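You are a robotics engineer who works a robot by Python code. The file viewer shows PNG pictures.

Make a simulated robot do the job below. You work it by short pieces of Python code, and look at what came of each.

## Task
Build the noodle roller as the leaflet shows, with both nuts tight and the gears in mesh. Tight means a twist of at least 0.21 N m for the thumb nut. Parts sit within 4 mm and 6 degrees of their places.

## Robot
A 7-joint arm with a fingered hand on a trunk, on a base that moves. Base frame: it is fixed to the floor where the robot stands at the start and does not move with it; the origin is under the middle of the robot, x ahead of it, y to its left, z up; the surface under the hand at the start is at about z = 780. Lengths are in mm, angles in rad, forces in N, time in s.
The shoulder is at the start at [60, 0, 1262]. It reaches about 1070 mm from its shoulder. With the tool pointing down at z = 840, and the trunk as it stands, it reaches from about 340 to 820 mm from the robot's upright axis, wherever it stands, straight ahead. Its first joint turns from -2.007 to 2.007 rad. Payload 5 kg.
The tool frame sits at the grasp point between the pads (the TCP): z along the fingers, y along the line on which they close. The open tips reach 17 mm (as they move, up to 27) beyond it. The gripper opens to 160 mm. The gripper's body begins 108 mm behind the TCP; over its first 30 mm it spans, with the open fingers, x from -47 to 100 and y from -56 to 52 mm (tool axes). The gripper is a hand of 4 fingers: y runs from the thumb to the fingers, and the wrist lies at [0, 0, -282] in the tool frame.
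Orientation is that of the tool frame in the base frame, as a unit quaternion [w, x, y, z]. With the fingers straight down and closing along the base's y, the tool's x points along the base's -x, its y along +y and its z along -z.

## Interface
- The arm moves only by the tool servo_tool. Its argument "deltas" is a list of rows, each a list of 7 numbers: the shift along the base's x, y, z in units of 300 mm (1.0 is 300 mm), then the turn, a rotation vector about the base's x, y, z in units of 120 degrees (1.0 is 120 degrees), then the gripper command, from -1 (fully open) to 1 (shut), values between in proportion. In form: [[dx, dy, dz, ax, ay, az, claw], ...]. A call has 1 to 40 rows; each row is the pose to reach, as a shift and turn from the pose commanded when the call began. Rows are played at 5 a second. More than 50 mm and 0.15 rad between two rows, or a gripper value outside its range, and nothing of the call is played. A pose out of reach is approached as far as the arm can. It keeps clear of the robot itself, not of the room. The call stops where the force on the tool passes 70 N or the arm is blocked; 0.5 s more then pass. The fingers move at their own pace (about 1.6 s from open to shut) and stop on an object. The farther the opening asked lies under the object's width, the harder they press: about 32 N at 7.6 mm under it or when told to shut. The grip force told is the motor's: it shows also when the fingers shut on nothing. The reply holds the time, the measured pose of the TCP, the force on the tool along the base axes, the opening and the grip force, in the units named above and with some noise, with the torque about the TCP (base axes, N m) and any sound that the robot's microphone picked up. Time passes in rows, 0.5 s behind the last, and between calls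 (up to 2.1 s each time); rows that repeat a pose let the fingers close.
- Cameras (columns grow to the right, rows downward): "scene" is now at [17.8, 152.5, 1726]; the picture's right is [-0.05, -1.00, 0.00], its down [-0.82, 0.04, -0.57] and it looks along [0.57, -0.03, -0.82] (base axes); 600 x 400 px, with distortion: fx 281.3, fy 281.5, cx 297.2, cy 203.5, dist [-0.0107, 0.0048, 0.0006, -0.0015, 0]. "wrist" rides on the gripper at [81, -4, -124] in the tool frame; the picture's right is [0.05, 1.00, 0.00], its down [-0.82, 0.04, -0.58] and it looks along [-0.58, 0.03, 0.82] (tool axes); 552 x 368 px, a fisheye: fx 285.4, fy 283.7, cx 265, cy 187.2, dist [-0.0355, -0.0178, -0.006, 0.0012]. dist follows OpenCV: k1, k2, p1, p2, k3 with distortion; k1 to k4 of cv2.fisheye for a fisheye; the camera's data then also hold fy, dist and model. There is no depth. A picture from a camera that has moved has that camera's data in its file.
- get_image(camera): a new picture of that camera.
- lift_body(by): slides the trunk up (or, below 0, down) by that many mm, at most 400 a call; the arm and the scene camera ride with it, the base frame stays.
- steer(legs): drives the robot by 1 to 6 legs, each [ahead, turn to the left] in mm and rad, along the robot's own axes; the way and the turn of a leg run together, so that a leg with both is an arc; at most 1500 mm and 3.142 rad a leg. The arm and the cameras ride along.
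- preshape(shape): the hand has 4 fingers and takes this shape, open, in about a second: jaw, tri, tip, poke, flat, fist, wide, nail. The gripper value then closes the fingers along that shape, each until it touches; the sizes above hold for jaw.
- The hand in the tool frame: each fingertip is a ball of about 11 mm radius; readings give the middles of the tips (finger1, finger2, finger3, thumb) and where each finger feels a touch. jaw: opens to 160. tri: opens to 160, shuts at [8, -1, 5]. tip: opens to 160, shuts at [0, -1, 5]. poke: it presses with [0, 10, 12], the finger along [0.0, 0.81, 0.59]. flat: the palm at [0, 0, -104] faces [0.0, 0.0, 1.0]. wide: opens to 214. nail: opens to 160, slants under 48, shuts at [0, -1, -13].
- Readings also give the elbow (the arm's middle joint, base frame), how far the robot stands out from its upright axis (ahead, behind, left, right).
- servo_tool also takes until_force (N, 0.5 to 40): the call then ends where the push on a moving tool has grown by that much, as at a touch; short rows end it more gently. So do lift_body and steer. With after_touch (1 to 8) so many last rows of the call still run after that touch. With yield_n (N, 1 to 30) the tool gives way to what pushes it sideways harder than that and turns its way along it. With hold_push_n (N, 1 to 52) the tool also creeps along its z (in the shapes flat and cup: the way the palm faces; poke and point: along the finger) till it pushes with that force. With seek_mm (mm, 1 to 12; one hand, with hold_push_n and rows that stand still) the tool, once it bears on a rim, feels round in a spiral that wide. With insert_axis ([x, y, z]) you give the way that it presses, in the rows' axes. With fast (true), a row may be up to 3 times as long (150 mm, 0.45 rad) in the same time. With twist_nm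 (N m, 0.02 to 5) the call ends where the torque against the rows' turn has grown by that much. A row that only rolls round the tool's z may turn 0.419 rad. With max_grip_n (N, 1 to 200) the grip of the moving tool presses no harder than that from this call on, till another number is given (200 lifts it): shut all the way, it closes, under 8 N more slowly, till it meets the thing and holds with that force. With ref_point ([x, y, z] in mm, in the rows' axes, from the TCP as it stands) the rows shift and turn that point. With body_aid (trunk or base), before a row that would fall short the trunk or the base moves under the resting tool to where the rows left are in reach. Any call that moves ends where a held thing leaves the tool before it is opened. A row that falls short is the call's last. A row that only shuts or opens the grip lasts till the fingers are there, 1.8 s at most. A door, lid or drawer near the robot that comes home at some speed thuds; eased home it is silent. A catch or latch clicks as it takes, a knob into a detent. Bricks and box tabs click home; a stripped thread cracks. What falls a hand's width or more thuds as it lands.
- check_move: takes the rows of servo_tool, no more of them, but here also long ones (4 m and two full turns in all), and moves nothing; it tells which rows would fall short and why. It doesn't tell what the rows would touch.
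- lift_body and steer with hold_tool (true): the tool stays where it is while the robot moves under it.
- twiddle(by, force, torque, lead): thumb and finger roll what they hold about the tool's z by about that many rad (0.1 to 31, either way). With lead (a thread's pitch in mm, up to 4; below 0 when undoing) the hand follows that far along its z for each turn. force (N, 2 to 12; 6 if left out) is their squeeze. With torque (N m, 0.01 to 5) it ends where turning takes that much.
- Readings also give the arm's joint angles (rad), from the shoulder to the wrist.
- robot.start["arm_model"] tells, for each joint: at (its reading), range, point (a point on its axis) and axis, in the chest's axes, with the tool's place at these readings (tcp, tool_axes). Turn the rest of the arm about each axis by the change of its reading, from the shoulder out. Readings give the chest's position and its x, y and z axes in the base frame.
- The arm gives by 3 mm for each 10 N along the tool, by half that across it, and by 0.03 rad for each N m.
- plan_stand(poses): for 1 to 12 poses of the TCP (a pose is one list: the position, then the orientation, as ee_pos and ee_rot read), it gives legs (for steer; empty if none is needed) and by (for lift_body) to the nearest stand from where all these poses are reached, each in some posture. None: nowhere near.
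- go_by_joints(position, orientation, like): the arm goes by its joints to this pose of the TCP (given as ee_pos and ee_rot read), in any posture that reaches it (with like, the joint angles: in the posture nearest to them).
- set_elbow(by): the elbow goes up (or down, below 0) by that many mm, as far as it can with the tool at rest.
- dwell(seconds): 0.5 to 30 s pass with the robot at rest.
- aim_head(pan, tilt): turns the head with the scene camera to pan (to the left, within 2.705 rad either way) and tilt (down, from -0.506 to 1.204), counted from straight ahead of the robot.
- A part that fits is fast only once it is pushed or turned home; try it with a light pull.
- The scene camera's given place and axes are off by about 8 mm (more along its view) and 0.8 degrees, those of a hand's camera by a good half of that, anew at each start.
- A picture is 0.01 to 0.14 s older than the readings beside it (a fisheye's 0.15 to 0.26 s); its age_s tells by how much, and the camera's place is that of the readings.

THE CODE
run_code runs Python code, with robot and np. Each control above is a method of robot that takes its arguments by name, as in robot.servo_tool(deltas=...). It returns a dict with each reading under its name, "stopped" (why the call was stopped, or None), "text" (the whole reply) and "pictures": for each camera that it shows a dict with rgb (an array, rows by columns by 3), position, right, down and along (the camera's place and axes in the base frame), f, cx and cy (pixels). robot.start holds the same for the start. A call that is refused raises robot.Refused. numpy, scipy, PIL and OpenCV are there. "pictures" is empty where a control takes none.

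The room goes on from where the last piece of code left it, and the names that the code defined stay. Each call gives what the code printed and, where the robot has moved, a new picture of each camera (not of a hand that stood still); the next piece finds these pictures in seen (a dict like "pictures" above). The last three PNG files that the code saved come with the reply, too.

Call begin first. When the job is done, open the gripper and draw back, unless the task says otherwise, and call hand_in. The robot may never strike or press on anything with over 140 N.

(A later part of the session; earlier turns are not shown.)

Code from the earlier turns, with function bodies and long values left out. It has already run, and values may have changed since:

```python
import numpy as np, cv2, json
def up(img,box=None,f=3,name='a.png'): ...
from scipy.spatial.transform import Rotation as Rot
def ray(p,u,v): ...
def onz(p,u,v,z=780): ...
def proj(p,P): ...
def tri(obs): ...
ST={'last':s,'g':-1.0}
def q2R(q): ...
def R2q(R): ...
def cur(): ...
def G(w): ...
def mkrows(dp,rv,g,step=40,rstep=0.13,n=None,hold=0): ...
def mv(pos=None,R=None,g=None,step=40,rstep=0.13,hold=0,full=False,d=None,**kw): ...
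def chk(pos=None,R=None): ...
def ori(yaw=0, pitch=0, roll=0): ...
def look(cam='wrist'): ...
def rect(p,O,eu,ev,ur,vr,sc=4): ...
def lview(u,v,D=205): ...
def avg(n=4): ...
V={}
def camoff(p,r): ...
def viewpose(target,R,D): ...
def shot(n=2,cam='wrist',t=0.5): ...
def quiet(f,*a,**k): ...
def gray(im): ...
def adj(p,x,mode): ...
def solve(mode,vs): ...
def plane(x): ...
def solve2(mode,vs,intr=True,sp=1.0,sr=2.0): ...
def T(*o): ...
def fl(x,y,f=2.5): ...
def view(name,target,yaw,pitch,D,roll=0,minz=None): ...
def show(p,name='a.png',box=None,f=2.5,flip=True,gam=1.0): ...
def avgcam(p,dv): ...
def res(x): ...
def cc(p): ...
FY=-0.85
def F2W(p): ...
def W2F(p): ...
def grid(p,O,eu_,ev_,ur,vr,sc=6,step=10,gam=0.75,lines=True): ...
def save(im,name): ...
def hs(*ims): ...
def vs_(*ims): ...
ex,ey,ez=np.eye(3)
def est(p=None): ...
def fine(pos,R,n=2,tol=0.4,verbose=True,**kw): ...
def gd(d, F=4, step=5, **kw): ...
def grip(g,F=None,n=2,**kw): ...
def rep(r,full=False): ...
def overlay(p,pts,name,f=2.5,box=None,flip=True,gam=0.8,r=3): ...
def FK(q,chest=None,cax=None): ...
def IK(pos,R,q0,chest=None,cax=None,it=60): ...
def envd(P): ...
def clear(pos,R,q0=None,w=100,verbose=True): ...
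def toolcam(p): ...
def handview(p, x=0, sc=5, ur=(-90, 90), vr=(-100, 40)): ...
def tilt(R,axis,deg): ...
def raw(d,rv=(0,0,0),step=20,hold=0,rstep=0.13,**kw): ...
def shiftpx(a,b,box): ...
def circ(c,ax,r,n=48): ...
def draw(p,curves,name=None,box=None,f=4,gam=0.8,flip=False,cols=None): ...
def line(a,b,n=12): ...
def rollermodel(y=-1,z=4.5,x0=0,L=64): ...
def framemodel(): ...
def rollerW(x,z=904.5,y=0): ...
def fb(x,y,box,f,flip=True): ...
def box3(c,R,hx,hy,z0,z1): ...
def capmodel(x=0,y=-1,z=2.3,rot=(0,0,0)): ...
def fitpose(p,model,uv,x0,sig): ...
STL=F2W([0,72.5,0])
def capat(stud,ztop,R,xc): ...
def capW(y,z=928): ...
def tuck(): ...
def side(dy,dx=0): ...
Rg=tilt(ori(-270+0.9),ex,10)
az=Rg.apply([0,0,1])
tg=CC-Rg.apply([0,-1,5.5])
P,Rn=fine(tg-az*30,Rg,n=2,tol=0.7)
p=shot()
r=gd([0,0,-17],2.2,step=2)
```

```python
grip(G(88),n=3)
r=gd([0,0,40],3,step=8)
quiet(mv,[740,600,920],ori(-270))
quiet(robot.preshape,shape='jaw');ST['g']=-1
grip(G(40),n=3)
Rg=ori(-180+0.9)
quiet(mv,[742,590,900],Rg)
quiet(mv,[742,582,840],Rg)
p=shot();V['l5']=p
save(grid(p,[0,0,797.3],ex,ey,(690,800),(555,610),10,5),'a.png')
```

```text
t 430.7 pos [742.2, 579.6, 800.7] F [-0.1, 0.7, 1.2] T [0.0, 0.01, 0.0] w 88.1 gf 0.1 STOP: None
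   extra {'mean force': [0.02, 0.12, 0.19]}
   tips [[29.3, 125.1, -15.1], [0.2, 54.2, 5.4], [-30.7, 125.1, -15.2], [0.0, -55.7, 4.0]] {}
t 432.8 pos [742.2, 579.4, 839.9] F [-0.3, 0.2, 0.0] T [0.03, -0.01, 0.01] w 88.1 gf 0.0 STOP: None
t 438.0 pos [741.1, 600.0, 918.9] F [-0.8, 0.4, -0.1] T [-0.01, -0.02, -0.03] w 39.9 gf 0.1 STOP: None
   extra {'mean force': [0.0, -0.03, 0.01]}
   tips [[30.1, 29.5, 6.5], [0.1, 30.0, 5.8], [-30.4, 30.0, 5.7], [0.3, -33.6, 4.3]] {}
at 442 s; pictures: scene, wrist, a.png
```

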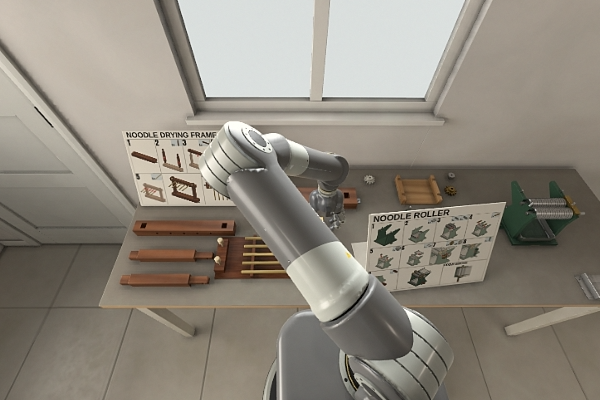

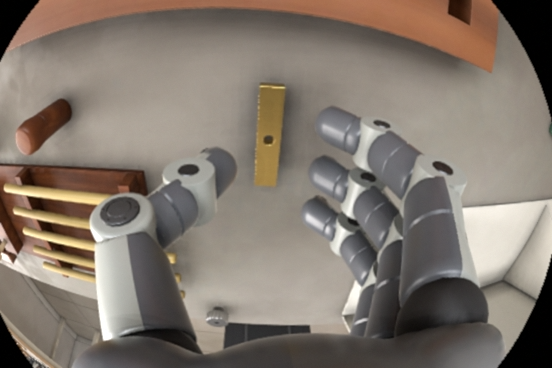

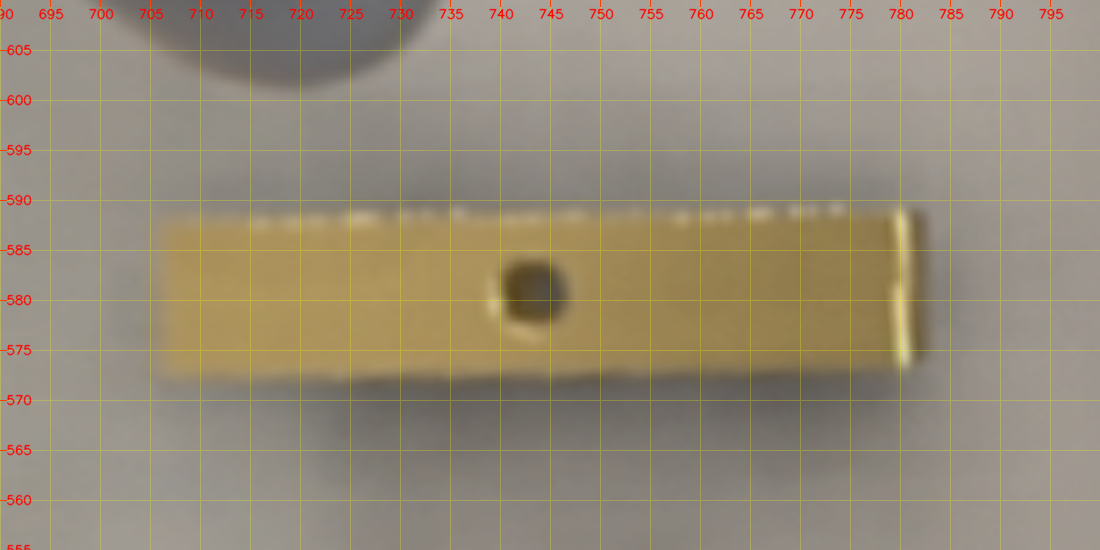

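```python
grip(G(32),n=2)
P,_=est();tg=np.array([743.2,579.2,800.2])
r=gd(tg-P,3,step=5)
if r['stopped']: raw([0,0,1.0],hold=1)
print(est()[0]-tg)
grip(1,16,n=3)
r=gd([0,0,30],8,step=6)
p=shot();print(p['r']['fingertips'],p['r']['mean force'])
draw(toolcam(p),capmodel(),'a.png',(190,80,360,250),6);
```

```text
t 443.7 pos [741.8, 578.9, 837.7] F [0.4, -0.3, -0.8] T [0.03, 0.01, 0.01] w 31.1 gf 0.1 STOP: None
   extra {'mean force': [-0.24, -0.04, 0.01]}
   tips [[29.8, 27.0, 7.4], [-0.6, 25.8, 5.5], [-29.5, 25.6, 6.0], [0.6, -27.2, 3.8]] {}
t 446.3 pos [743.3, 583.0, 802.6] F [0.3, -0.3, -0.4] T [0.05, -0.01, 0.01] w 32.3 gf 0.1 STOP: None
[-0.48  4.22  2.23]
t 448.6 pos [743.4, 582.7, 802.6] F [-0.7, -0.1, 0.4] T [-0.03, -0.01, -0.02] w 13.5 gf 16.2 STOP: None
   extra {'mean force': [-0.2, -0.34, 0.01], 'touch': [[31.1, 9.8, 5.3], [-0.4, 8.8, 5.6], [-29.7, 8.5, 5.6], [0.1, -7.5, 3.8]]}
   tips [[29.5, 17.9, 5.7], [0.0, 17.2, 6.1], [-29.8, 16.4, 6.3], [0.4, -17.1, 2.5]] {'touch': [[31.1, 9.8, 5.3], [-0.4, 8.8, 5.6], [-29.7, 8.5, 5.6], [0.1, -7.5, 3.8]]}
t 450.2 pos [742.2, 582.1, 830.3] F [-0.3, -0.9, -1.0] T [0.01, -0.02, -0.03] w 13.5 gf 15.8 STOP: None
   extra {'touch': [[31.1, 10.1, 5.2], [-0.1, 9.4, 4.7], [-30.2, 8.5, 6.3], [0.1, -6.9, 4.5]]}
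[[29.5, 17.9, 5.7], [0.0, 17.2, 6.1], [-29.8, 16.4, 6.3], [0.4, -17.1, 2.5]] [-0.19, -0.13, -1.19]
at 451 s; pictures: scene, wrist, a.png
```

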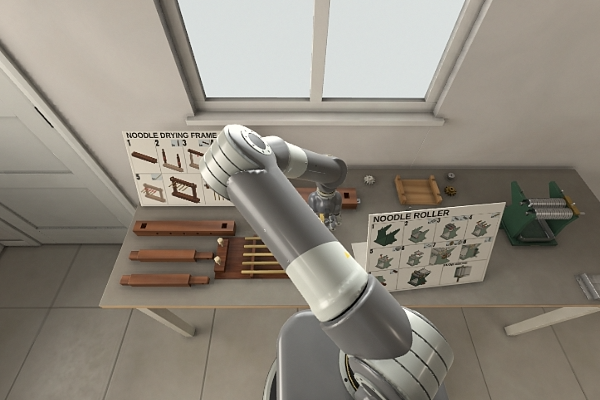

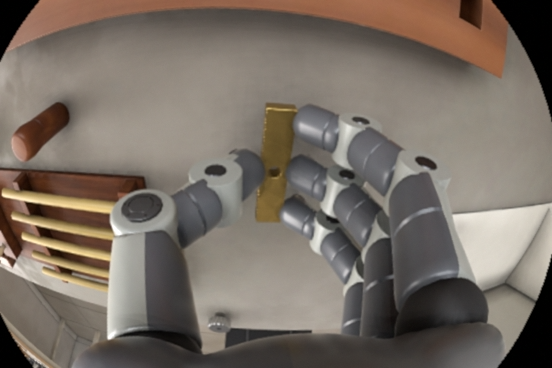

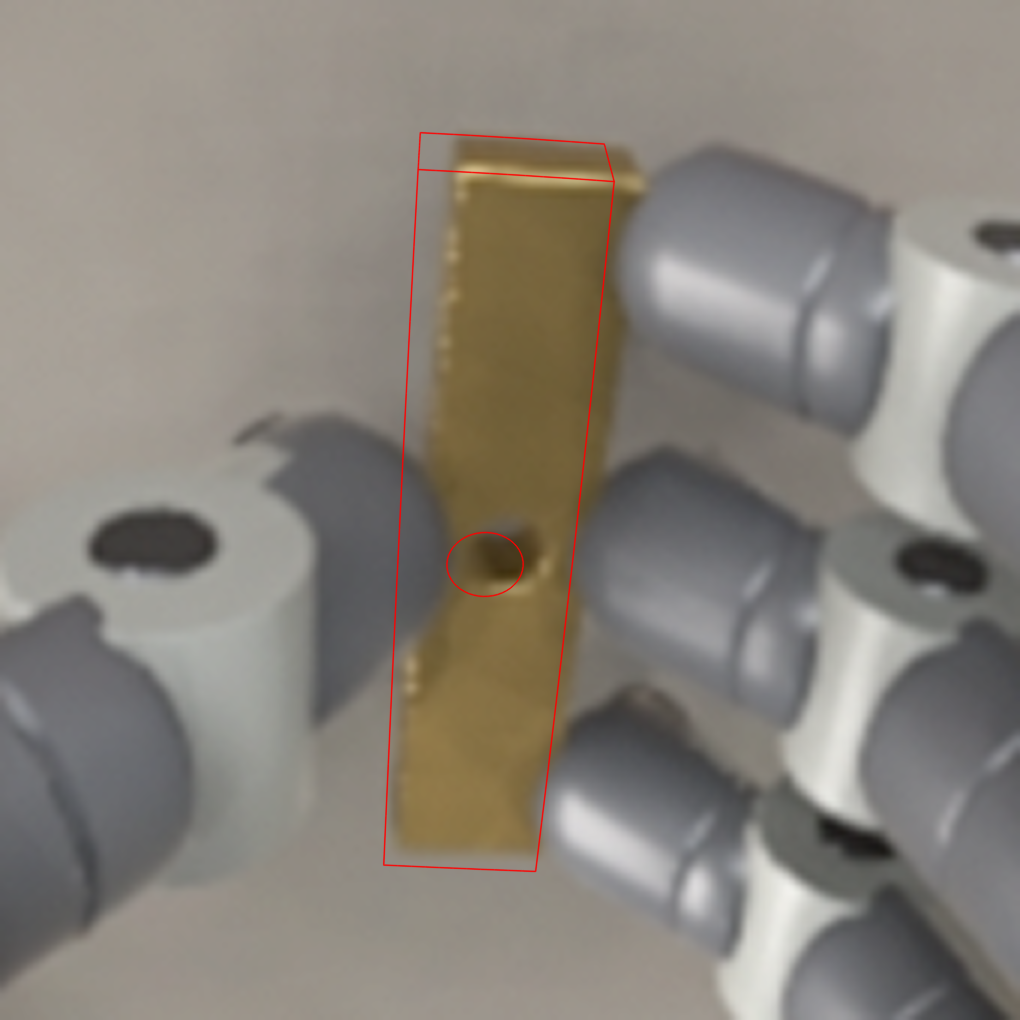

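```python
r=gd([0,0,-31],2.2,step=3)
grip(G(30),n=3)
P,Rn=est();print(P)
r=gd([0,-2,-4],2.5,step=1)
P,Rn=est();print(P)
if r['stopped']: raw([0,0,0.6],hold=1)
grip(1,16,n=3)
r=gd([0,0,30],8,step=6)
p=shot();print(p['r']['fingertips'],p['r']['mean force'])
draw(toolcam(p),capmodel(),'a.png',(190,80,360,250),6);
```

```text
t 453.6 pos [743.5, 582.8, 801.4] F [-1.4, -0.5, 0.5] T [0.0, 0.03, -0.01] w 13.6 gf 16.3 STOP: stopped in row 11: the force on the tool changed by as much as was asked; the commanded pose now lies on the row's line, as far along as the tool got
   extra {'touch': [[31.3, 9.3, 5.2], [-0.6, 9.4, 5.2], [-29.7, 7.4, 6.1], [0.2, -7.2, 3.3]], 'stopped in row 11': "the force on the tool changed by as much as was asked; the commanded pose now lies on the row's line, as far along as the tool got"}
t 455.2 pos [744.0, 582.2, 801.6] F [0.1, -0.2, 0.0] T [0.01, -0.02, 0.0] w 30.4 gf 0.1 STOP: None
   extra {'mean force': [-0.05, 0.1, 0.49]}
   tips [[30.5, 24.8, 5.3], [-0.2, 25.1, 5.8], [-29.8, 25.2, 6.1], [0.2, -28.7, 4.1]] {}
[743.62 582.76 801.01]
t 457.2 pos [742.8, 580.9, 799.1] F [0.0, 0.2, 0.6] T [0.01, 0.02, -0.01] w 30.9 gf 0.1 STOP: stopped in row 5: the force on the tool changed by as much as was asked; the commanded pose now lies on the row's line, as far along as the tool got
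   extra {'touch': [None, None, None, [1.2, -31.2, 18.5]], 'stopped in row 5': "the force on the tool changed by as much as was asked; the commanded pose now lies on the row's line, as far along as the tool got"}
[741.8  580.93 798.63]
t 459.9 pos [742.5, 582.1, 799.4] F [0.2, -0.5, 0.3] T [-0.03, -0.02, 0.01] w 12.9 gf 16.0 STOP: None
   extra {'mean force': [0.22, -0.04, 0.04], 'touch': [[31.0, 9.7, 5.4], [-0.5, 8.0, 4.9], [-30.1, 6.9, 6.5], [0.5, -8.4, 4.4]]}
   tips [[30.6, 16.1, 6.1], [-0.1, 16.0, 6.3], [-30.0, 15.1, 6.2], [0.2, -18.7, 3.9]] {'touch': [[31.0, 9.7, 5.4], [-0.5, 8.0, 4.9], [-30.1, 6.9, 6.5], [0.5, -8.4, 4.4]]}
t 461.6 pos [744.3, 581.5, 829.7] F [0.4, -0.2, -1.8] T [0.01, 0.03, -0.02] w 12.3 gf 16.4 STOP: None
   extra {'touch': [[31.3, 8.5, 5.6], [-0.1, 7.8, 4.8], [-30.2, 7.4, 5.9], [0.5, -7.8, 3.8]]}
[[30.6, 16.1, 6.1], [-0.1, 16.0, 6.3], [-30.0, 15.1, 6.2], [0.2, -18.7, 3.9]] [0.21, -0.05, -1.45]
at 462 s; pictures: scene, wrist, a.png
```

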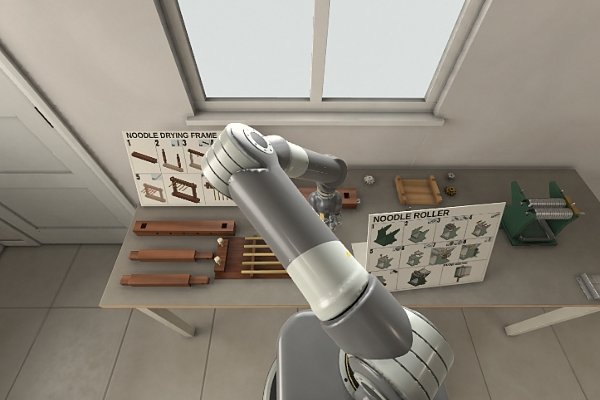

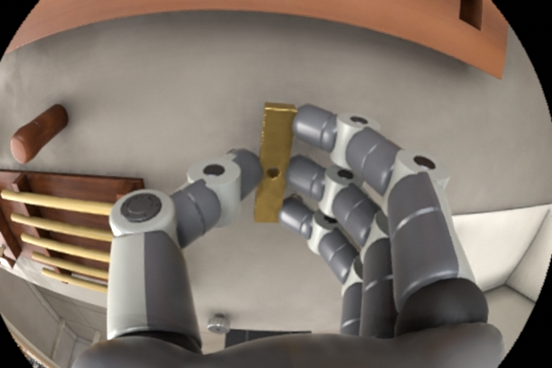

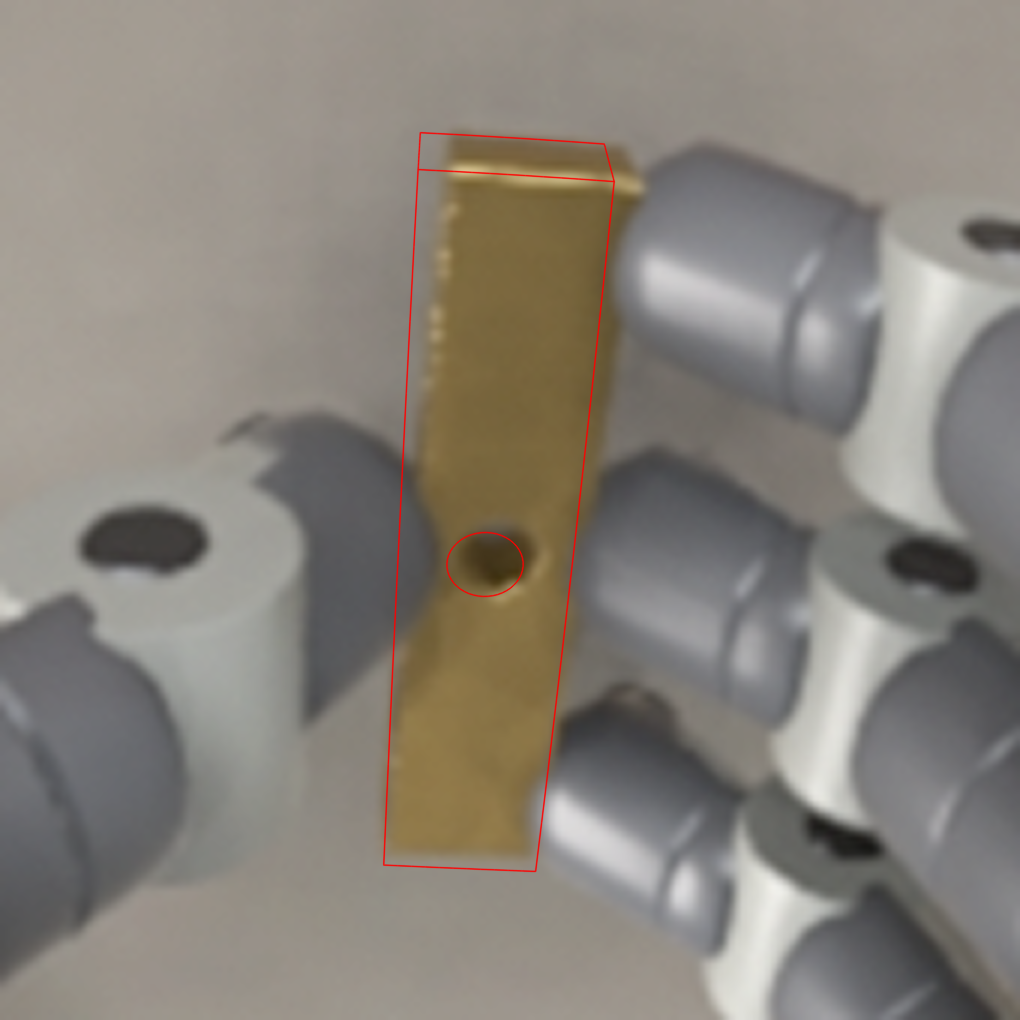

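```python
quiet(mv,[760,600,1000],ori(-170),step=25)
quiet(mv,[720,580,1160],ori(-100),step=25,rstep=0.1)
quiet(mv,[630,540,1180],ori(-30),step=25,rstep=0.1)
x,y,h=ST['last']['robot x, y, heading']
r=side(-20-y,190-x);print(r['joint angles'],r['touch'])
```

```text
t 480.9 pos [641.8, -24.0, 1179.0] F [-0.8, -0.2, -1.1] T [0.03, 0.0, -0.01] w 11.9 gf 16.0 STOP: None
   extra {'touch': [[30.8, 8.1, 6.3], [0.0, 6.9, 5.7], [-30.4, 6.1, 5.3], [0.1, -8.5, 4.1]]}
[200.3, -20.5, 0.007]
[-0.915, -0.035, -0.918, 2.175, -0.347, 1.159, -1.309] [[30.8, 8.1, 6.3], [0.0, 6.9, 5.7], [-30.4, 6.1, 5.3], [0.1, -8.5, 4.1]]
at 481 s; pictures: scene, wrist
```

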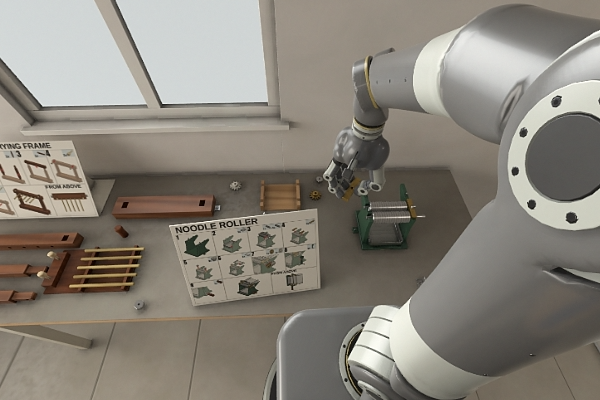

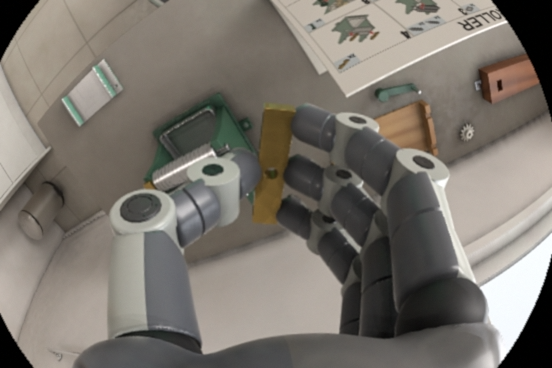

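```python
quiet(mv,[700,-120,1080],ori(FY),step=25)
quiet(mv,STL+[0,0,975],ori(FY),step=25,hold=2)
p=shot();print(p['r']['joint angles'],W2F(est(p)[0]))
save(hs(draw(p,framemodel(),None,(190,20,360,250),4),draw(toolcam(p),capmodel(),None,(220,90,320,235),6)),'a.png')
```

```text
[-0.255, 0.67, -0.625, 1.979, 0.405, 0.796, -2.515] [  2.22  70.57 972.96]
at 484 s; pictures: scene, wrist, a.png
```

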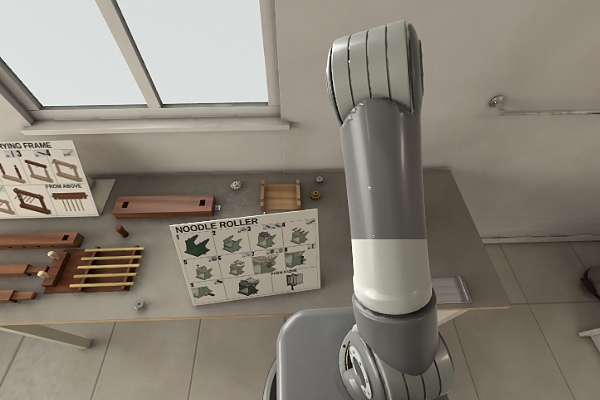

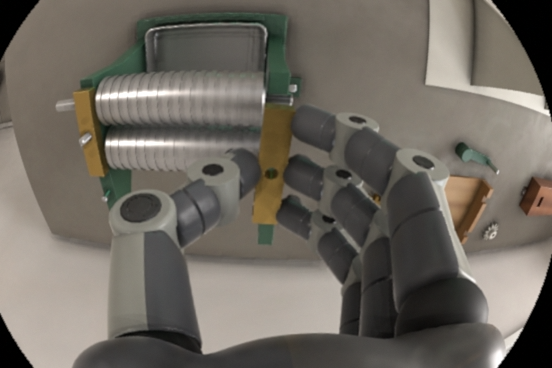

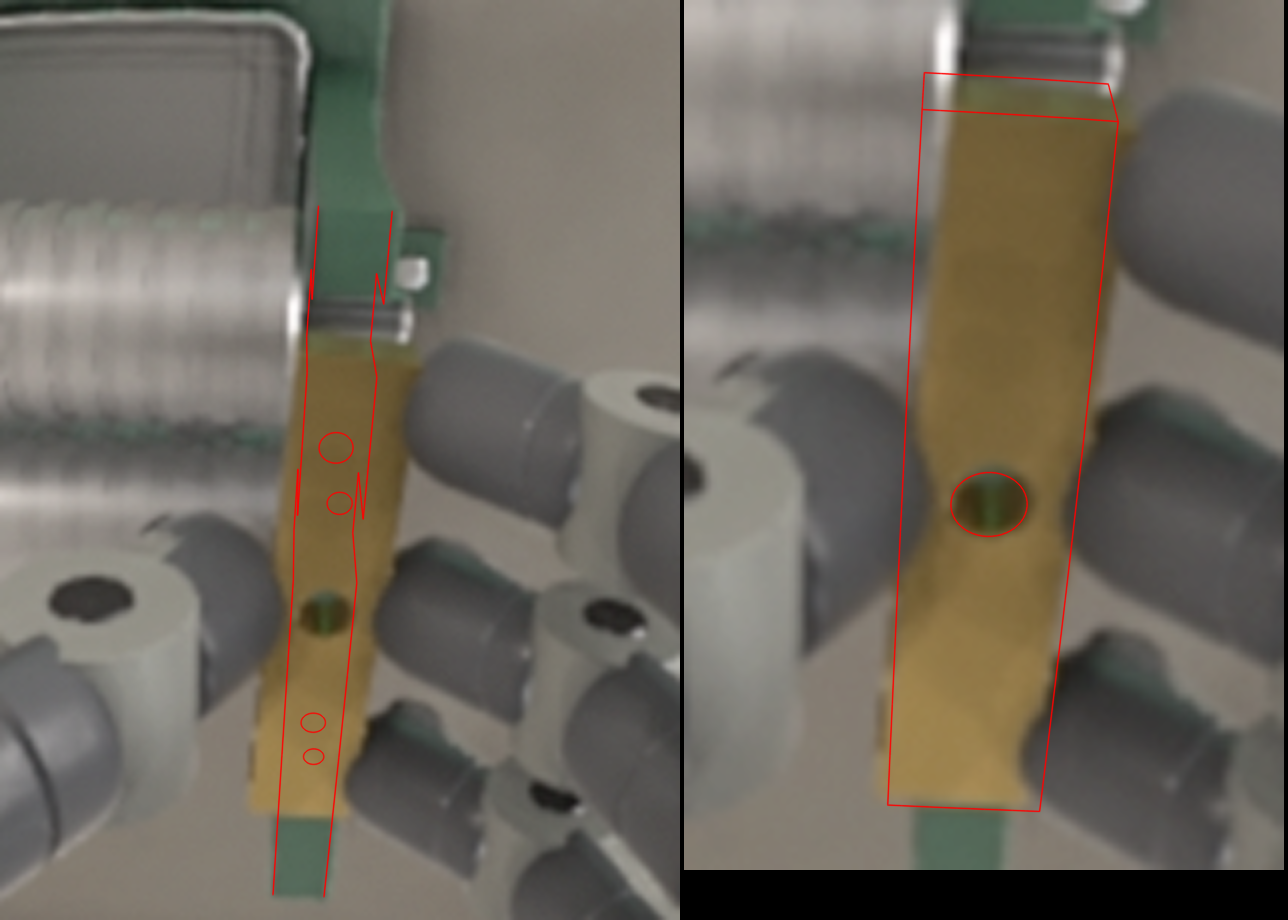

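```python
B=(220,90,320,235)
xc2_=fitpose(p,[[38,-8,0],[38,8,0],[-38,-8,0],[-38,8,0],[0,0,0]],[fb(*a,B,6,False) for a in[(266,112),(456,128),(193,800),(346,806),(307,502)]],[0,-1,2.5,0,0,0],[3,3,.7,3,1,5])
Rp=ori(FY)*Rot.from_rotvec([0,0,-np.radians(xc2_[5])])
P,Rn=fine(capat(STL+[0,0.6,0],956,Rp,xc2_),Rp,n=3,tol=0.6)
r=gd([0,0,-14],3,step=1.5,max_grip_n=20)
p=shot();P,Rn=est(p);print('hole',W2F(P+Rn.apply(xc2_[:3])),ST['last']['mean force'])
save(hs(draw(p,framemodel(),None,(190,20,360,270),4),draw(toolcam(p),capmodel(*xc2_[:3],xc2_[3:]),None,(220,90,320,235),6)),'a.png')
```

```text
fit [-0.29 -0.49  2.92  2.12  0.52  2.36] res px [-0.4 -0.3  0.2 -0.   0.1 -0.1 -0.3  0.1  0.5  0.3]
at [ 738.29 -140.31  959.09] err [0.42 0.01 0.17] roterr(mrad) [ 0.42 -1.47  2.37] F [0.04, -0.23, -1.44]
t 490.4 pos [738.5, -139.0, 945.2] F [-0.5, -1.5, -1.9] T [-0.01, 0.01, 0.0] w 11.5 gf 20.2 STOP: stopped in row 10: the force on the tool changed by as much as was asked; the commanded pose now lies on the row's line, as far along as the tool got
   extra {'touch': [[30.2, 8.2, 5.3], [-0.3, 7.1, 5.3], [-29.3, 6.0, 6.0], [-0.3, -8.7, 3.9]], 'stopped in row 10': "the force on the tool changed by as much as was asked; the commanded pose now lies on the row's line, as far along as the tool got"}
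hole [ -0.09  73.81 942.29] [1.76, -0.66, -0.91]
at 491 s; pictures: scene, wrist, a.png
```

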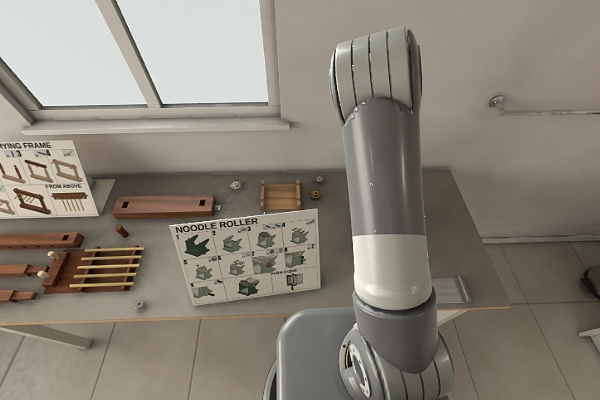

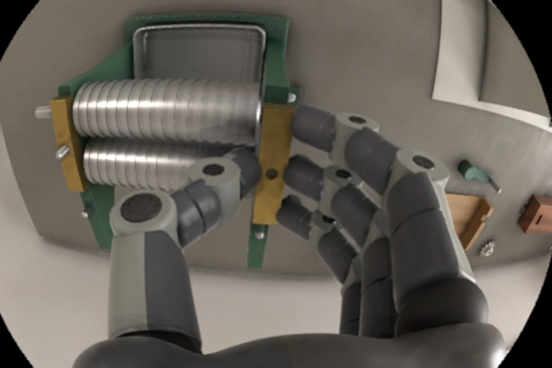

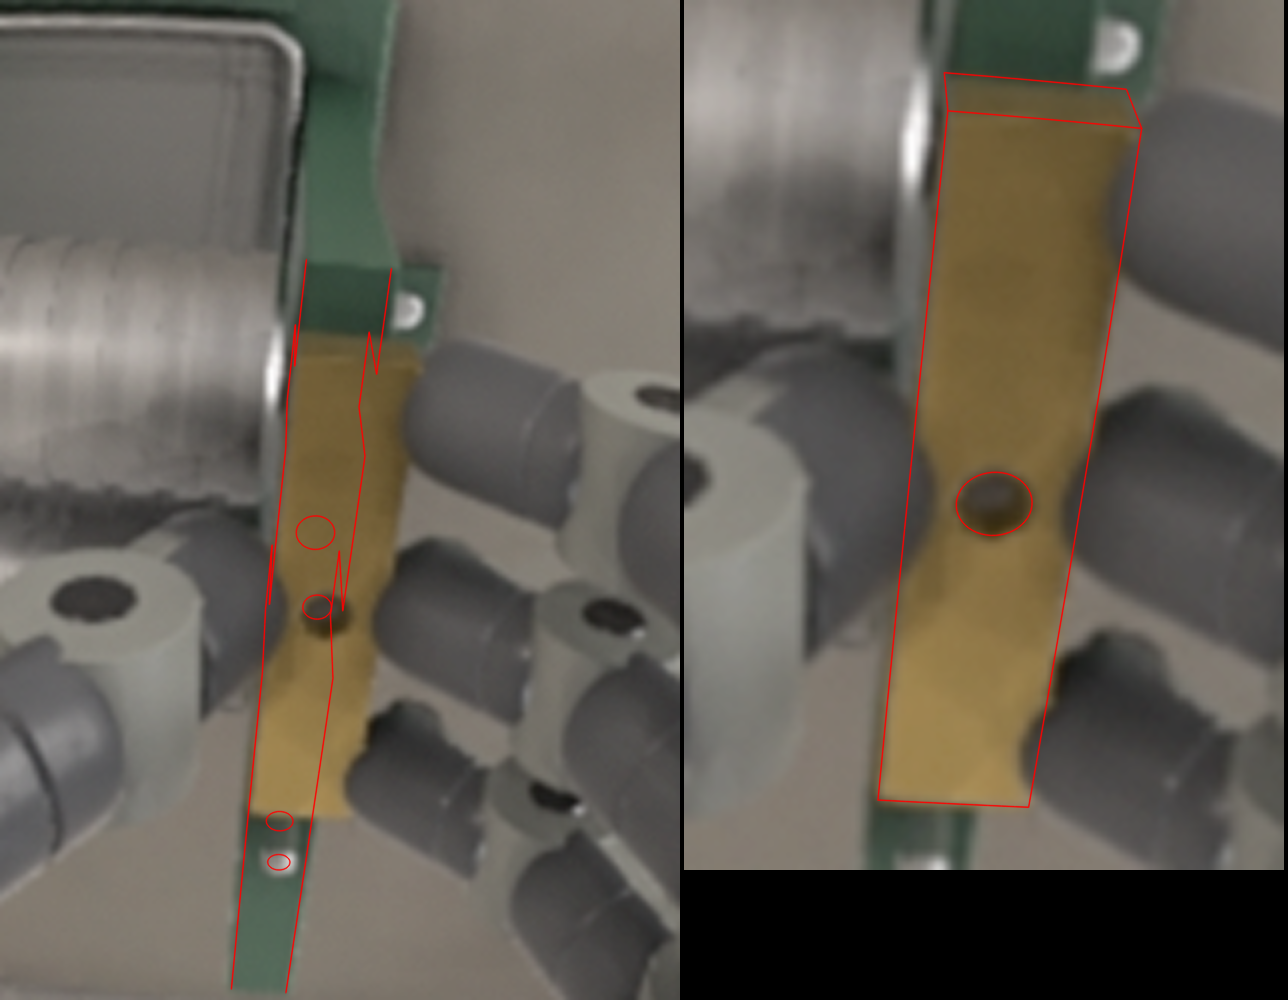

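```python
raw([0.3,-0.3,0],hold=1)
for i in range(3):
    r=gd([0,0,-(P[2]-933)],4,step=1.5)
    P,Rn=est();F=np.array(ST['last']['mean force']);print('hole',W2F(P+Rn.apply(xc2_[:3])),F)
    if P[2]<940: break
    raw([F[0]*0.2,F[1]*0.2,0],hold=1)
if P[2]<940:
    raw([0,0,0.7],hold=1)
    grip(G(30),n=3)
    r=gd([0,0,40],4,step=8)
    grip(G(110),n=2)
    quiet(mv,F2W([-50,30,985]),ori(FY))
    p=shot();draw(p,framemodel()+capW(-72.5)+capW(72.5),'a.png',(100,60,400,260),4);
```

```text
t 493.5 pos [737.8, -140.8, 939.0] F [0.4, -0.6, 0.6] T [-0.02, -0.02, -0.01] w 11.5 gf 20.2 STOP: stopped in row 8: the force on the tool changed by as much as was asked; the commanded pose now lies on the row's line, as far along as the tool got
   extra {'touch': [[30.9, 8.1, 6.6], [-0.2, 7.2, 5.3], [-30.2, 5.5, 5.9], [-1.2, -10.1, 6.9]], 'stopped in row 8': "the force on the tool changed by as much as was asked; the commanded pose now lies on the row's line, as far along as the tool got"}
hole [  0.1   73.4  935.75] [-0.02  0.13  0.77]
t 496.1 pos [737.1, -138.7, 940.0] F [0.6, -0.9, 1.1] T [0.01, 0.0, -0.02] w 30.4 gf 0.1 STOP: None
   extra {'mean force': [-0.01, -0.19, -0.35]}
   tips [[30.3, 25.3, 6.0], [0.3, 25.0, 5.5], [-29.0, 24.4, 5.9], [-0.2, -26.8, 4.0]] {}
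t 498.2 pos [736.4, -137.1, 981.1] F [-0.9, -0.4, 0.3] T [0.0, 0.0, -0.01] w 30.4 gf 0.1 STOP: None
t 503.5 pos [736.5, -137.2, 980.8] F [-0.1, -0.4, -0.8] T [0.02, 0.01, 0.0] w 105.7 gf 0.1 STOP: None
   extra {'mean force': [0.19, 0.06, 0.01]}
   tips [[30.4, 66.0, 7.2], [0.1, 65.1, 6.3], [-30.1, 64.9, 7.2], [0.4, -67.3, 3.8]] {}
at 505 s; pictures: scene, wrist, a.png
```

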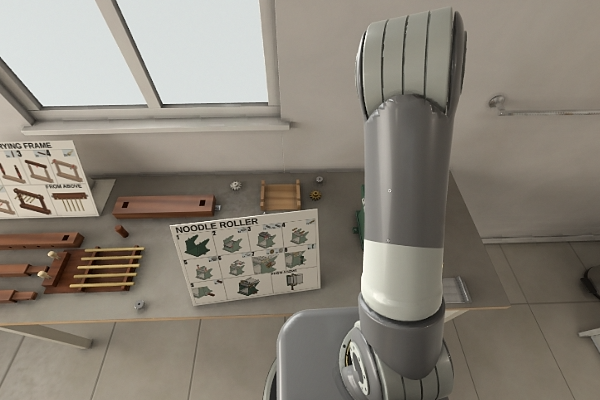

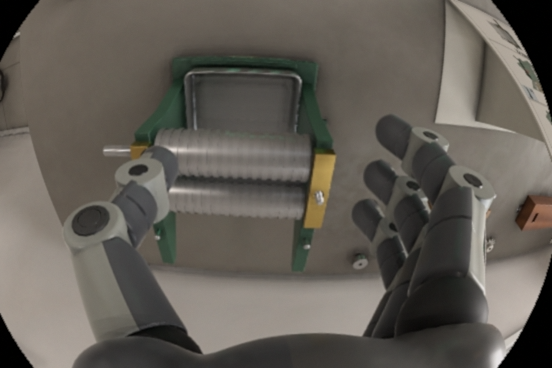

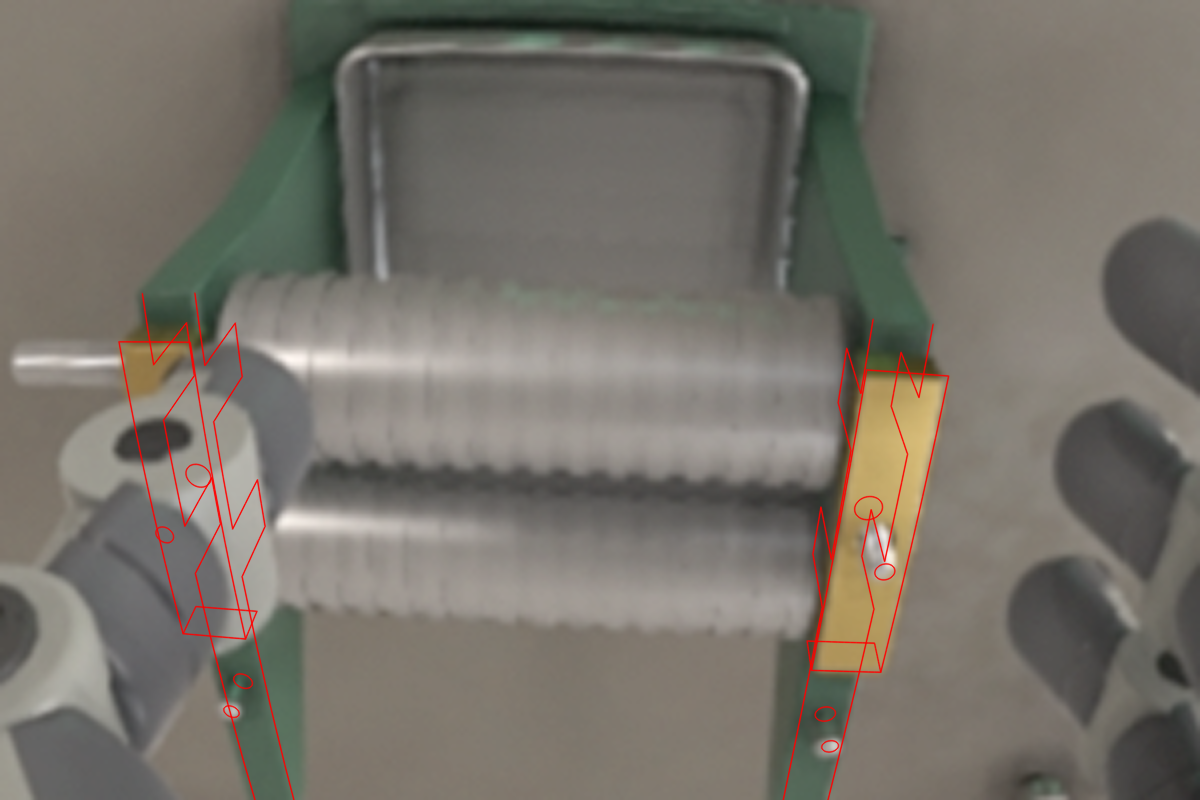

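```python
quiet(mv,[800,-80,1020],ori(0,0),g=G(70))
quiet(mv,[900,-20,930],ori(0,10))
R=ori(0,25);t=viewpose([983,-2,792],R,215);print(t);clear(t,R,w=50)
view('n1',[983,-2,792],0,25,215)
view('n2',[983,-2,795],0,2,185)
save(hs(grid(V['n1'],[983,0,0],-ey,ez,(-25,30),(770,820),10,5),grid(V['n2'],[0,0,802.4],ex,ey,(955,1010),(-30,25),10,5)),'a.png')
show(V['n1'],'b.png',(200,130,340,240),8,gam=0.8)
```

```text
[923.45  -3.34 822.8 ]
IK err 0.1 [ 0.01  1.03  0.04  1.71  0.94 -0.06 -2.48] {'leaf': (89, 'wrist'), 'wall': (82, 'f3'), 'sill': (145, 'palm'), 'table': (21, 'f1')}
n1 [923.9, -4.5, 822.0] [0.009, 1.028, 0.044, 1.709, 0.915, -0.068, -2.447]
n2 [958.2, -0.2, 824.7] [-0.316, 1.307, -0.562, 1.11, 0.456, 1.025, -2.187]
at 511 s; pictures: scene, wrist, a.png, b.png
```

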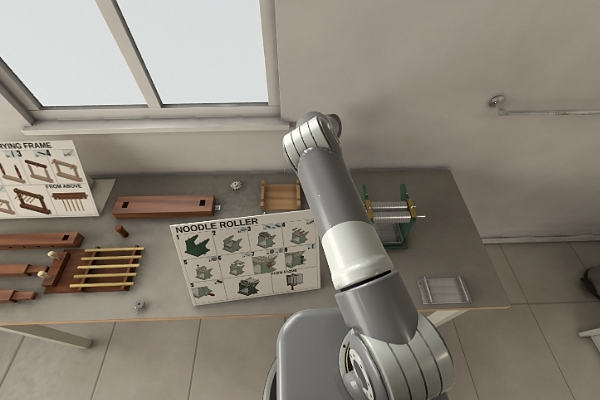

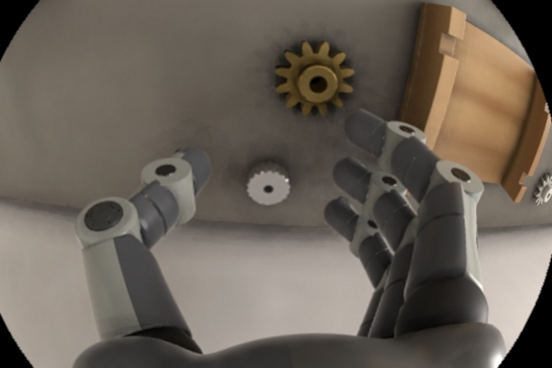

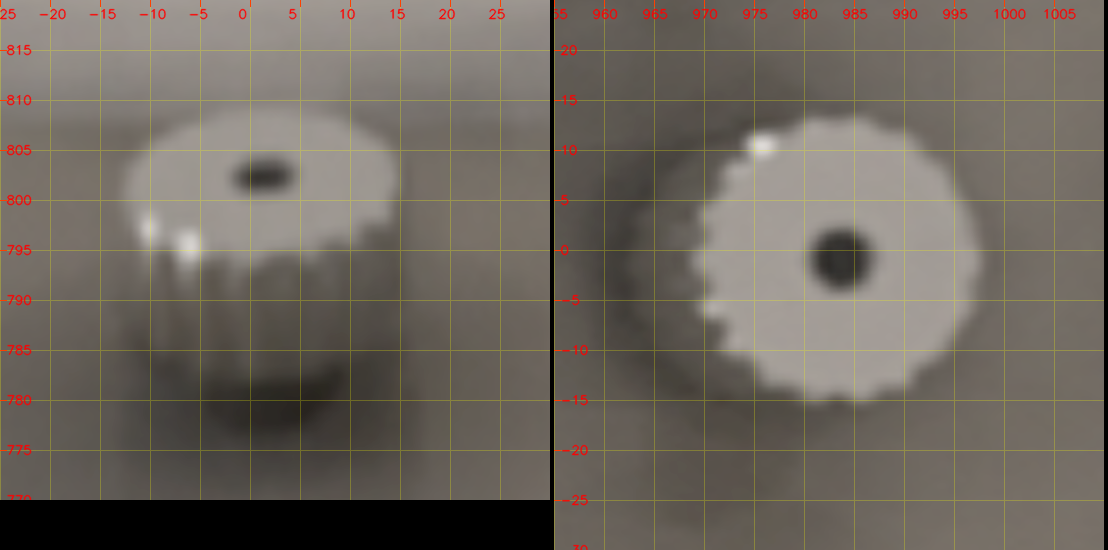

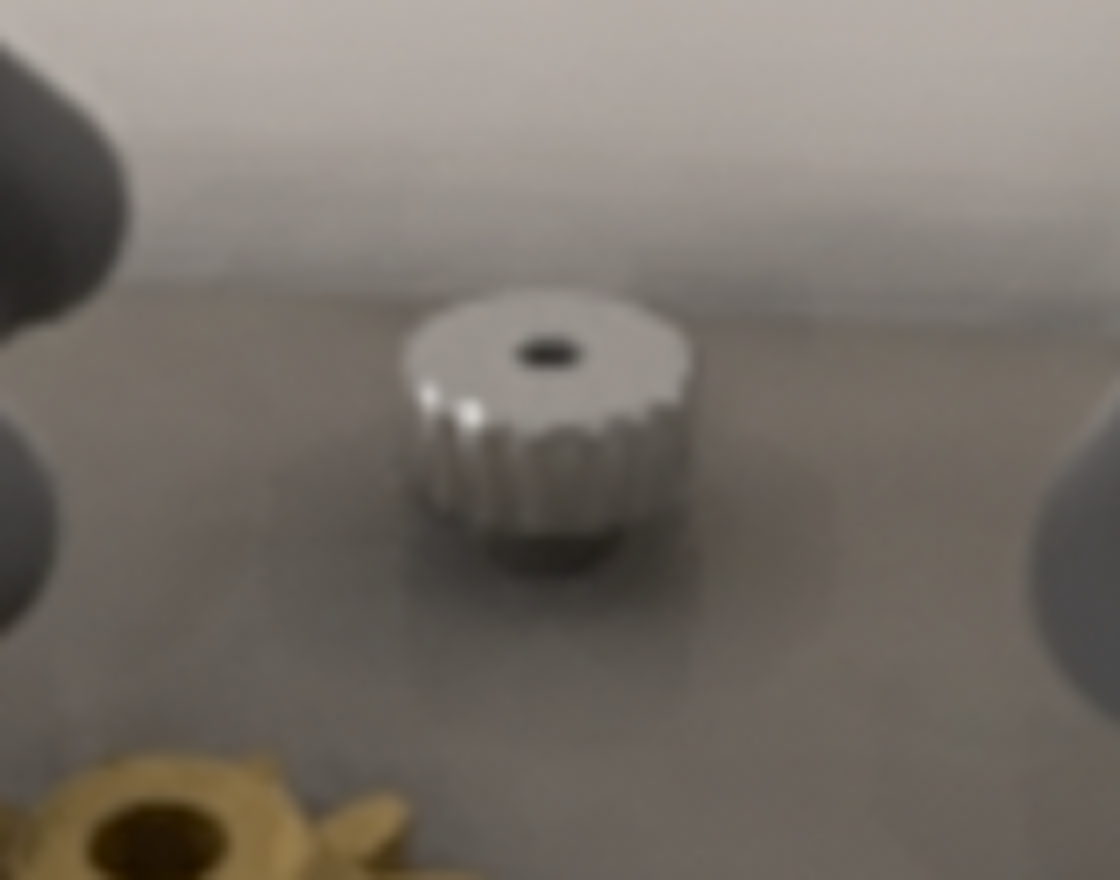

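```python
Rg=ori(0,6);NC=np.array([983.5,-1.3,796.3]);tg=NC-Rg.apply([0,-1,5])
clear(tg,Rg,w=35)
grip(G(42),n=2)
quiet(mv,tg+[0,0,28],Rg)
P,_=fine(tg+[0,0,20],Rg,n=2,tol=0.7)
r=gd(tg-P,3,step=4)
if r['stopped']: raw([0,0,1.0],hold=1)
e=est()[0]-tg;print(e)
if np.abs(e).max()>1.5: fine(tg,Rg,n=1)
grip(1,10,n=3)
r=gd([-6,0,30],6,step=6)
p=shot();print(p['r']['fingertips'],p['r']['mean force'])
```

```text
IK err 0.0 [-0.3   1.36 -0.55  1.05  0.51  0.93 -2.16] {'leaf': (129, 'fore0.5'), 'wall': (16, 'palm'), 'sill': (72, 'wrist'), 'table': (9, 'f1')}
t 512.5 pos [958.2, -0.1, 824.6] F [-0.9, 0.0, 0.4] T [0.01, -0.01, 0.0] w 41.4 gf 0.1 STOP: None
   extra {'mean force': [-0.3, 0.02, -0.07]}
   tips [[30.2, 31.7, 5.7], [-0.3, 30.7, 7.5], [-29.7, 32.1, 6.9], [0.2, -33.5, 3.4]] {}
at [982.79  -0.16 820.3 ] err [-0.19  0.14 -0.98] roterr(mrad) [-1.71  3.38 -5.78] F [0.0, 0.42, 0.28]
t 517.4 pos [983.0, -0.3, 802.1] F [-0.7, -0.1, 1.7] T [0.0, 0.05, -0.02] w 41.9 gf 0.0 STOP: stopped in row 5: the force on the tool changed by as much as was asked; the commanded pose now lies on the row's line, as far along as the tool got
   extra {'touch': [[37.2, 30.8, 18.5], None, None, None], 'stopped in row 5': "the force on the tool changed by as much as was asked; the commanded pose now lies on the row's line, as far along as the tool got"}
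[ 0.14 -1.88  1.39]
at [983.47  -0.13 801.29] err [0.49 0.17 0.02] roterr(mrad) [7.2  1.56 3.68] F [0.15, -0.18, 0.52]
t 521.5 pos [982.9, 0.3, 801.9] F [0.4, -0.5, -0.2] T [0.0, 0.05, -0.04] w 15.4 gf 3.5 STOP: None
   extra {'mean force': [-0.03, 0.02, 0.43], 'touch': [[37.0, 7.2, 18.5], None, None, None]}
   tips [[29.8, 10.5, 6.5], [-0.5, 22.7, 6.6], [-30.0, 7.1, 7.0], [0.4, -26.1, 3.6]] {'touch': [[37.0, 7.2, 18.5], None, None, None]}
t 523.1 pos [976.7, 1.2, 832.5] F [0.5, -0.1, -0.7] T [0.01, 0.0, -0.02] w 11.5 gf 9.8 STOP: None
   extra {'touch': [None, [-0.1, 15.0, 7.2], None, [1.2, -10.5, 3.6]]}
[[31.1, 4.8, 4.7], [-0.5, 22.7, 6.6], [-30.3, 1.0, 4.6], [0.2, -21.9, 2.8]] [0.21, -0.04, -0.61]
at 524 s; pictures: scene, wrist
```

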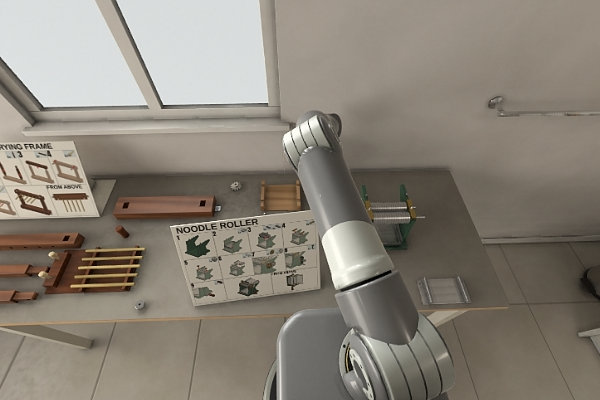

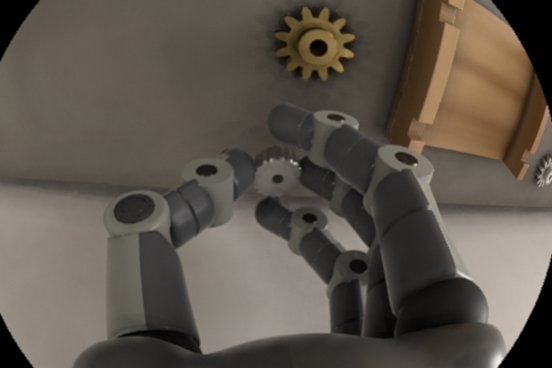

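```python
quiet(mv,[930,-10,930],Rg,step=25)
quiet(mv,[800,-100,1030],Rg,step=30)
quiet(mv,[600,-170,1000],Rg,step=30)
r=quiet(mv,[590,-170,825],Rg,step=25);print(r['joint angles'],r['touch'])
r=gd([0,0,-27],2,step=2)
grip(G(44),n=3)
r=gd([0,0,40],3,step=8)
quiet(mv,[585,-170,900],ori(0,0))
quiet(robot.preshape,shape='tip');ST['g']=-1
grip(G(42),n=3)
quiet(mv,[590,-170,840],ori(0,0));p=shot();V['n3']=p
save(grid(p,[0,0,802.2],ex,ey,(562,617),(-197,-142),10,5),'a.png')
```

```text
[0.66, 0.824, 0.178, 2.361, 0.557, -0.171, -2.587] [None, [-0.7, 13.9, 6.2], None, [2.1, -13.1, 4.2]]
t 534.3 pos [591.1, -171.4, 802.0] F [-0.4, 0.0, -1.3] T [0.01, 0.01, 0.01] w 10.0 gf 9.9 STOP: stopped in row 13: the force on the tool changed by as much as was asked; the commanded pose now lies on the row's line, as far along as the tool got
   extra {'touch': [None, [-0.8, 14.3, 7.4], None, [1.6, -13.1, 3.8]], 'stopped in row 13': "the force on the tool changed by as much as was asked; the commanded pose now lies on the row's line, as far along as the tool got"}
t 536.0 pos [590.5, -171.7, 803.6] F [-0.2, 0.2, 1.0] T [0.02, 0.0, -0.01] w 43.8 gf 0.1 STOP: None
   extra {'mean force': [0.02, -0.2, -0.16]}
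   tips [[30.1, 31.5, 5.7], [0.2, 33.1, 6.3], [-30.5, 31.7, 5.6], [-0.5, -35.0, 3.8]] {}
t 538.2 pos [589.7, -173.2, 842.3] F [-0.4, 0.4, -0.4] T [0.02, 0.0, -0.02] w 43.8 gf 0.0 STOP: None
t 543.4 pos [586.8, -169.7, 899.9] F [-0.7, -0.1, 0.5] T [0.01, 0.0, -0.01] w 41.4 gf 0.1 STOP: None
   extra {'mean force': [0.13, -0.1, -0.17]}
   tips [[29.4, 124.1, -14.8], [0.2, 30.7, 7.1], [-30.0, 123.9, -14.9], [-0.5, -33.9, 4.6]] {}
at 545 s; pictures: scene, wrist, a.png
```

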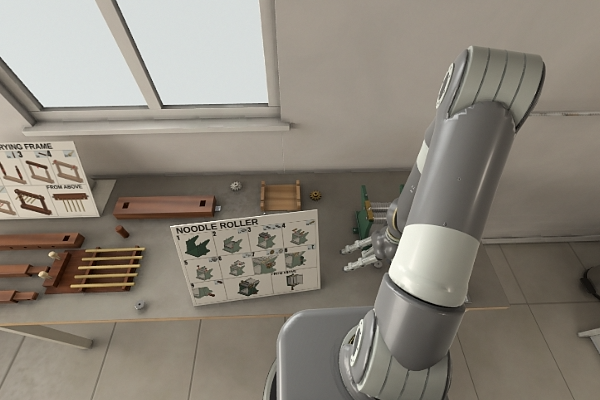

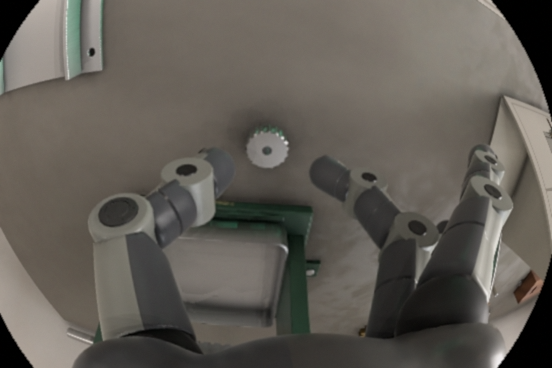

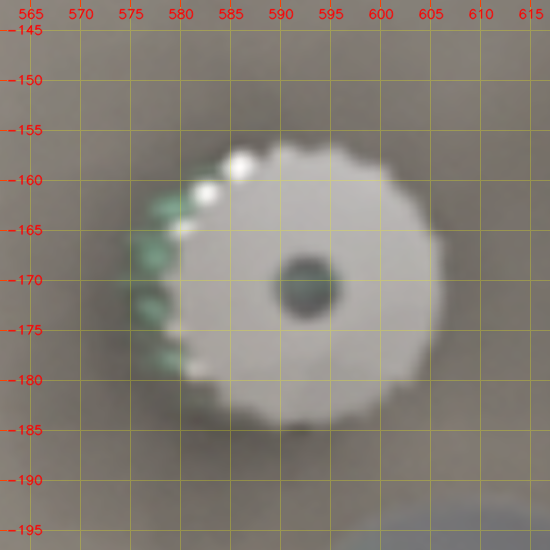

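```python
Rg=ori(0,0);tg=np.array([592.7,-169.8,801.6])
P,_=fine(tg+[0,0,15],Rg,n=2,tol=0.7)
r=gd(tg-P,3,step=4)
if r['stopped']: raw([0,0,1.0],hold=1)
e=est()[0]-tg;print(e)
if np.abs(e).max()>0.9: fine(tg,Rg,n=2,tol=0.9)
grip(1,12,n=6)
r=gd([0,0,30],6,step=6)
p=shot();print(p['r']['fingertips'],p['r']['mean force'])
def nutmodel(x=0,y=-1,z=-0.6,rot=(0,0,0)):
    R=Rot.from_rotvec(np.radians(rot));a=R.apply(ez);c_=np.array([x,y,z])
    return [circ(c_,a,14),circ(c_,a,3),circ(c_+12*a,a,14),circ(c_+22*a,a,8)]
draw(toolcam(p),nutmodel(),'a.png',(220,125,320,215),10);
```

```text
at [ 593.52 -169.55  817.47] err [0.82 0.25 0.87] roterr(mrad) [-1.04 -0.74 -0.69] F [-0.04, -0.49, -0.24]
t 548.7 pos [593.1, -170.0, 800.9] F [0.0, -0.6, 0.2] T [0.02, -0.01, 0.0] w 41.4 gf 0.1 STOP: None
[ 0.45 -0.67 -0.93]
at [ 592.46 -170.4   801.79] err [-0.24 -0.6   0.19] roterr(mrad) [ 5.24 -4.14 -0.76] F [0.02, -0.31, 0.18]
t 554.0 pos [592.3, -169.9, 801.8] F [-0.3, 0.0, 0.2] T [0.01, -0.03, 0.0] w 20.3 gf 11.8 STOP: None
   extra {'mean force': [-0.09, -0.17, 0.08], 'touch': [None, [-1.2, 10.8, 6.1], None, [0.8, -14.6, 4.0]]}
   tips [[30.2, 99.0, 2.8], [0.4, 19.0, 6.1], [-30.5, 99.1, 3.4], [1.0, -24.9, 4.2]] {'touch': [None, [-1.2, 10.8, 6.1], None, [0.8, -14.6, 4.0]]}
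t 555.6 pos [591.8, -170.0, 830.5] F [0.1, 0.5, -0.3] T [-0.01, -0.02, 0.01] w 20.3 gf 11.6 STOP: None
   extra {'touch': [None, [-0.9, 10.8, 5.9], None, [1.0, -15.1, 3.3]]}
[[30.1, 98.3, 3.9], [0.4, 19.0, 6.1], [-29.4, 98.3, 4.1], [1.0, -24.9, 4.2]] [0.2, -0.15, -0.27]
at 556 s; pictures: scene, wrist, a.png
```

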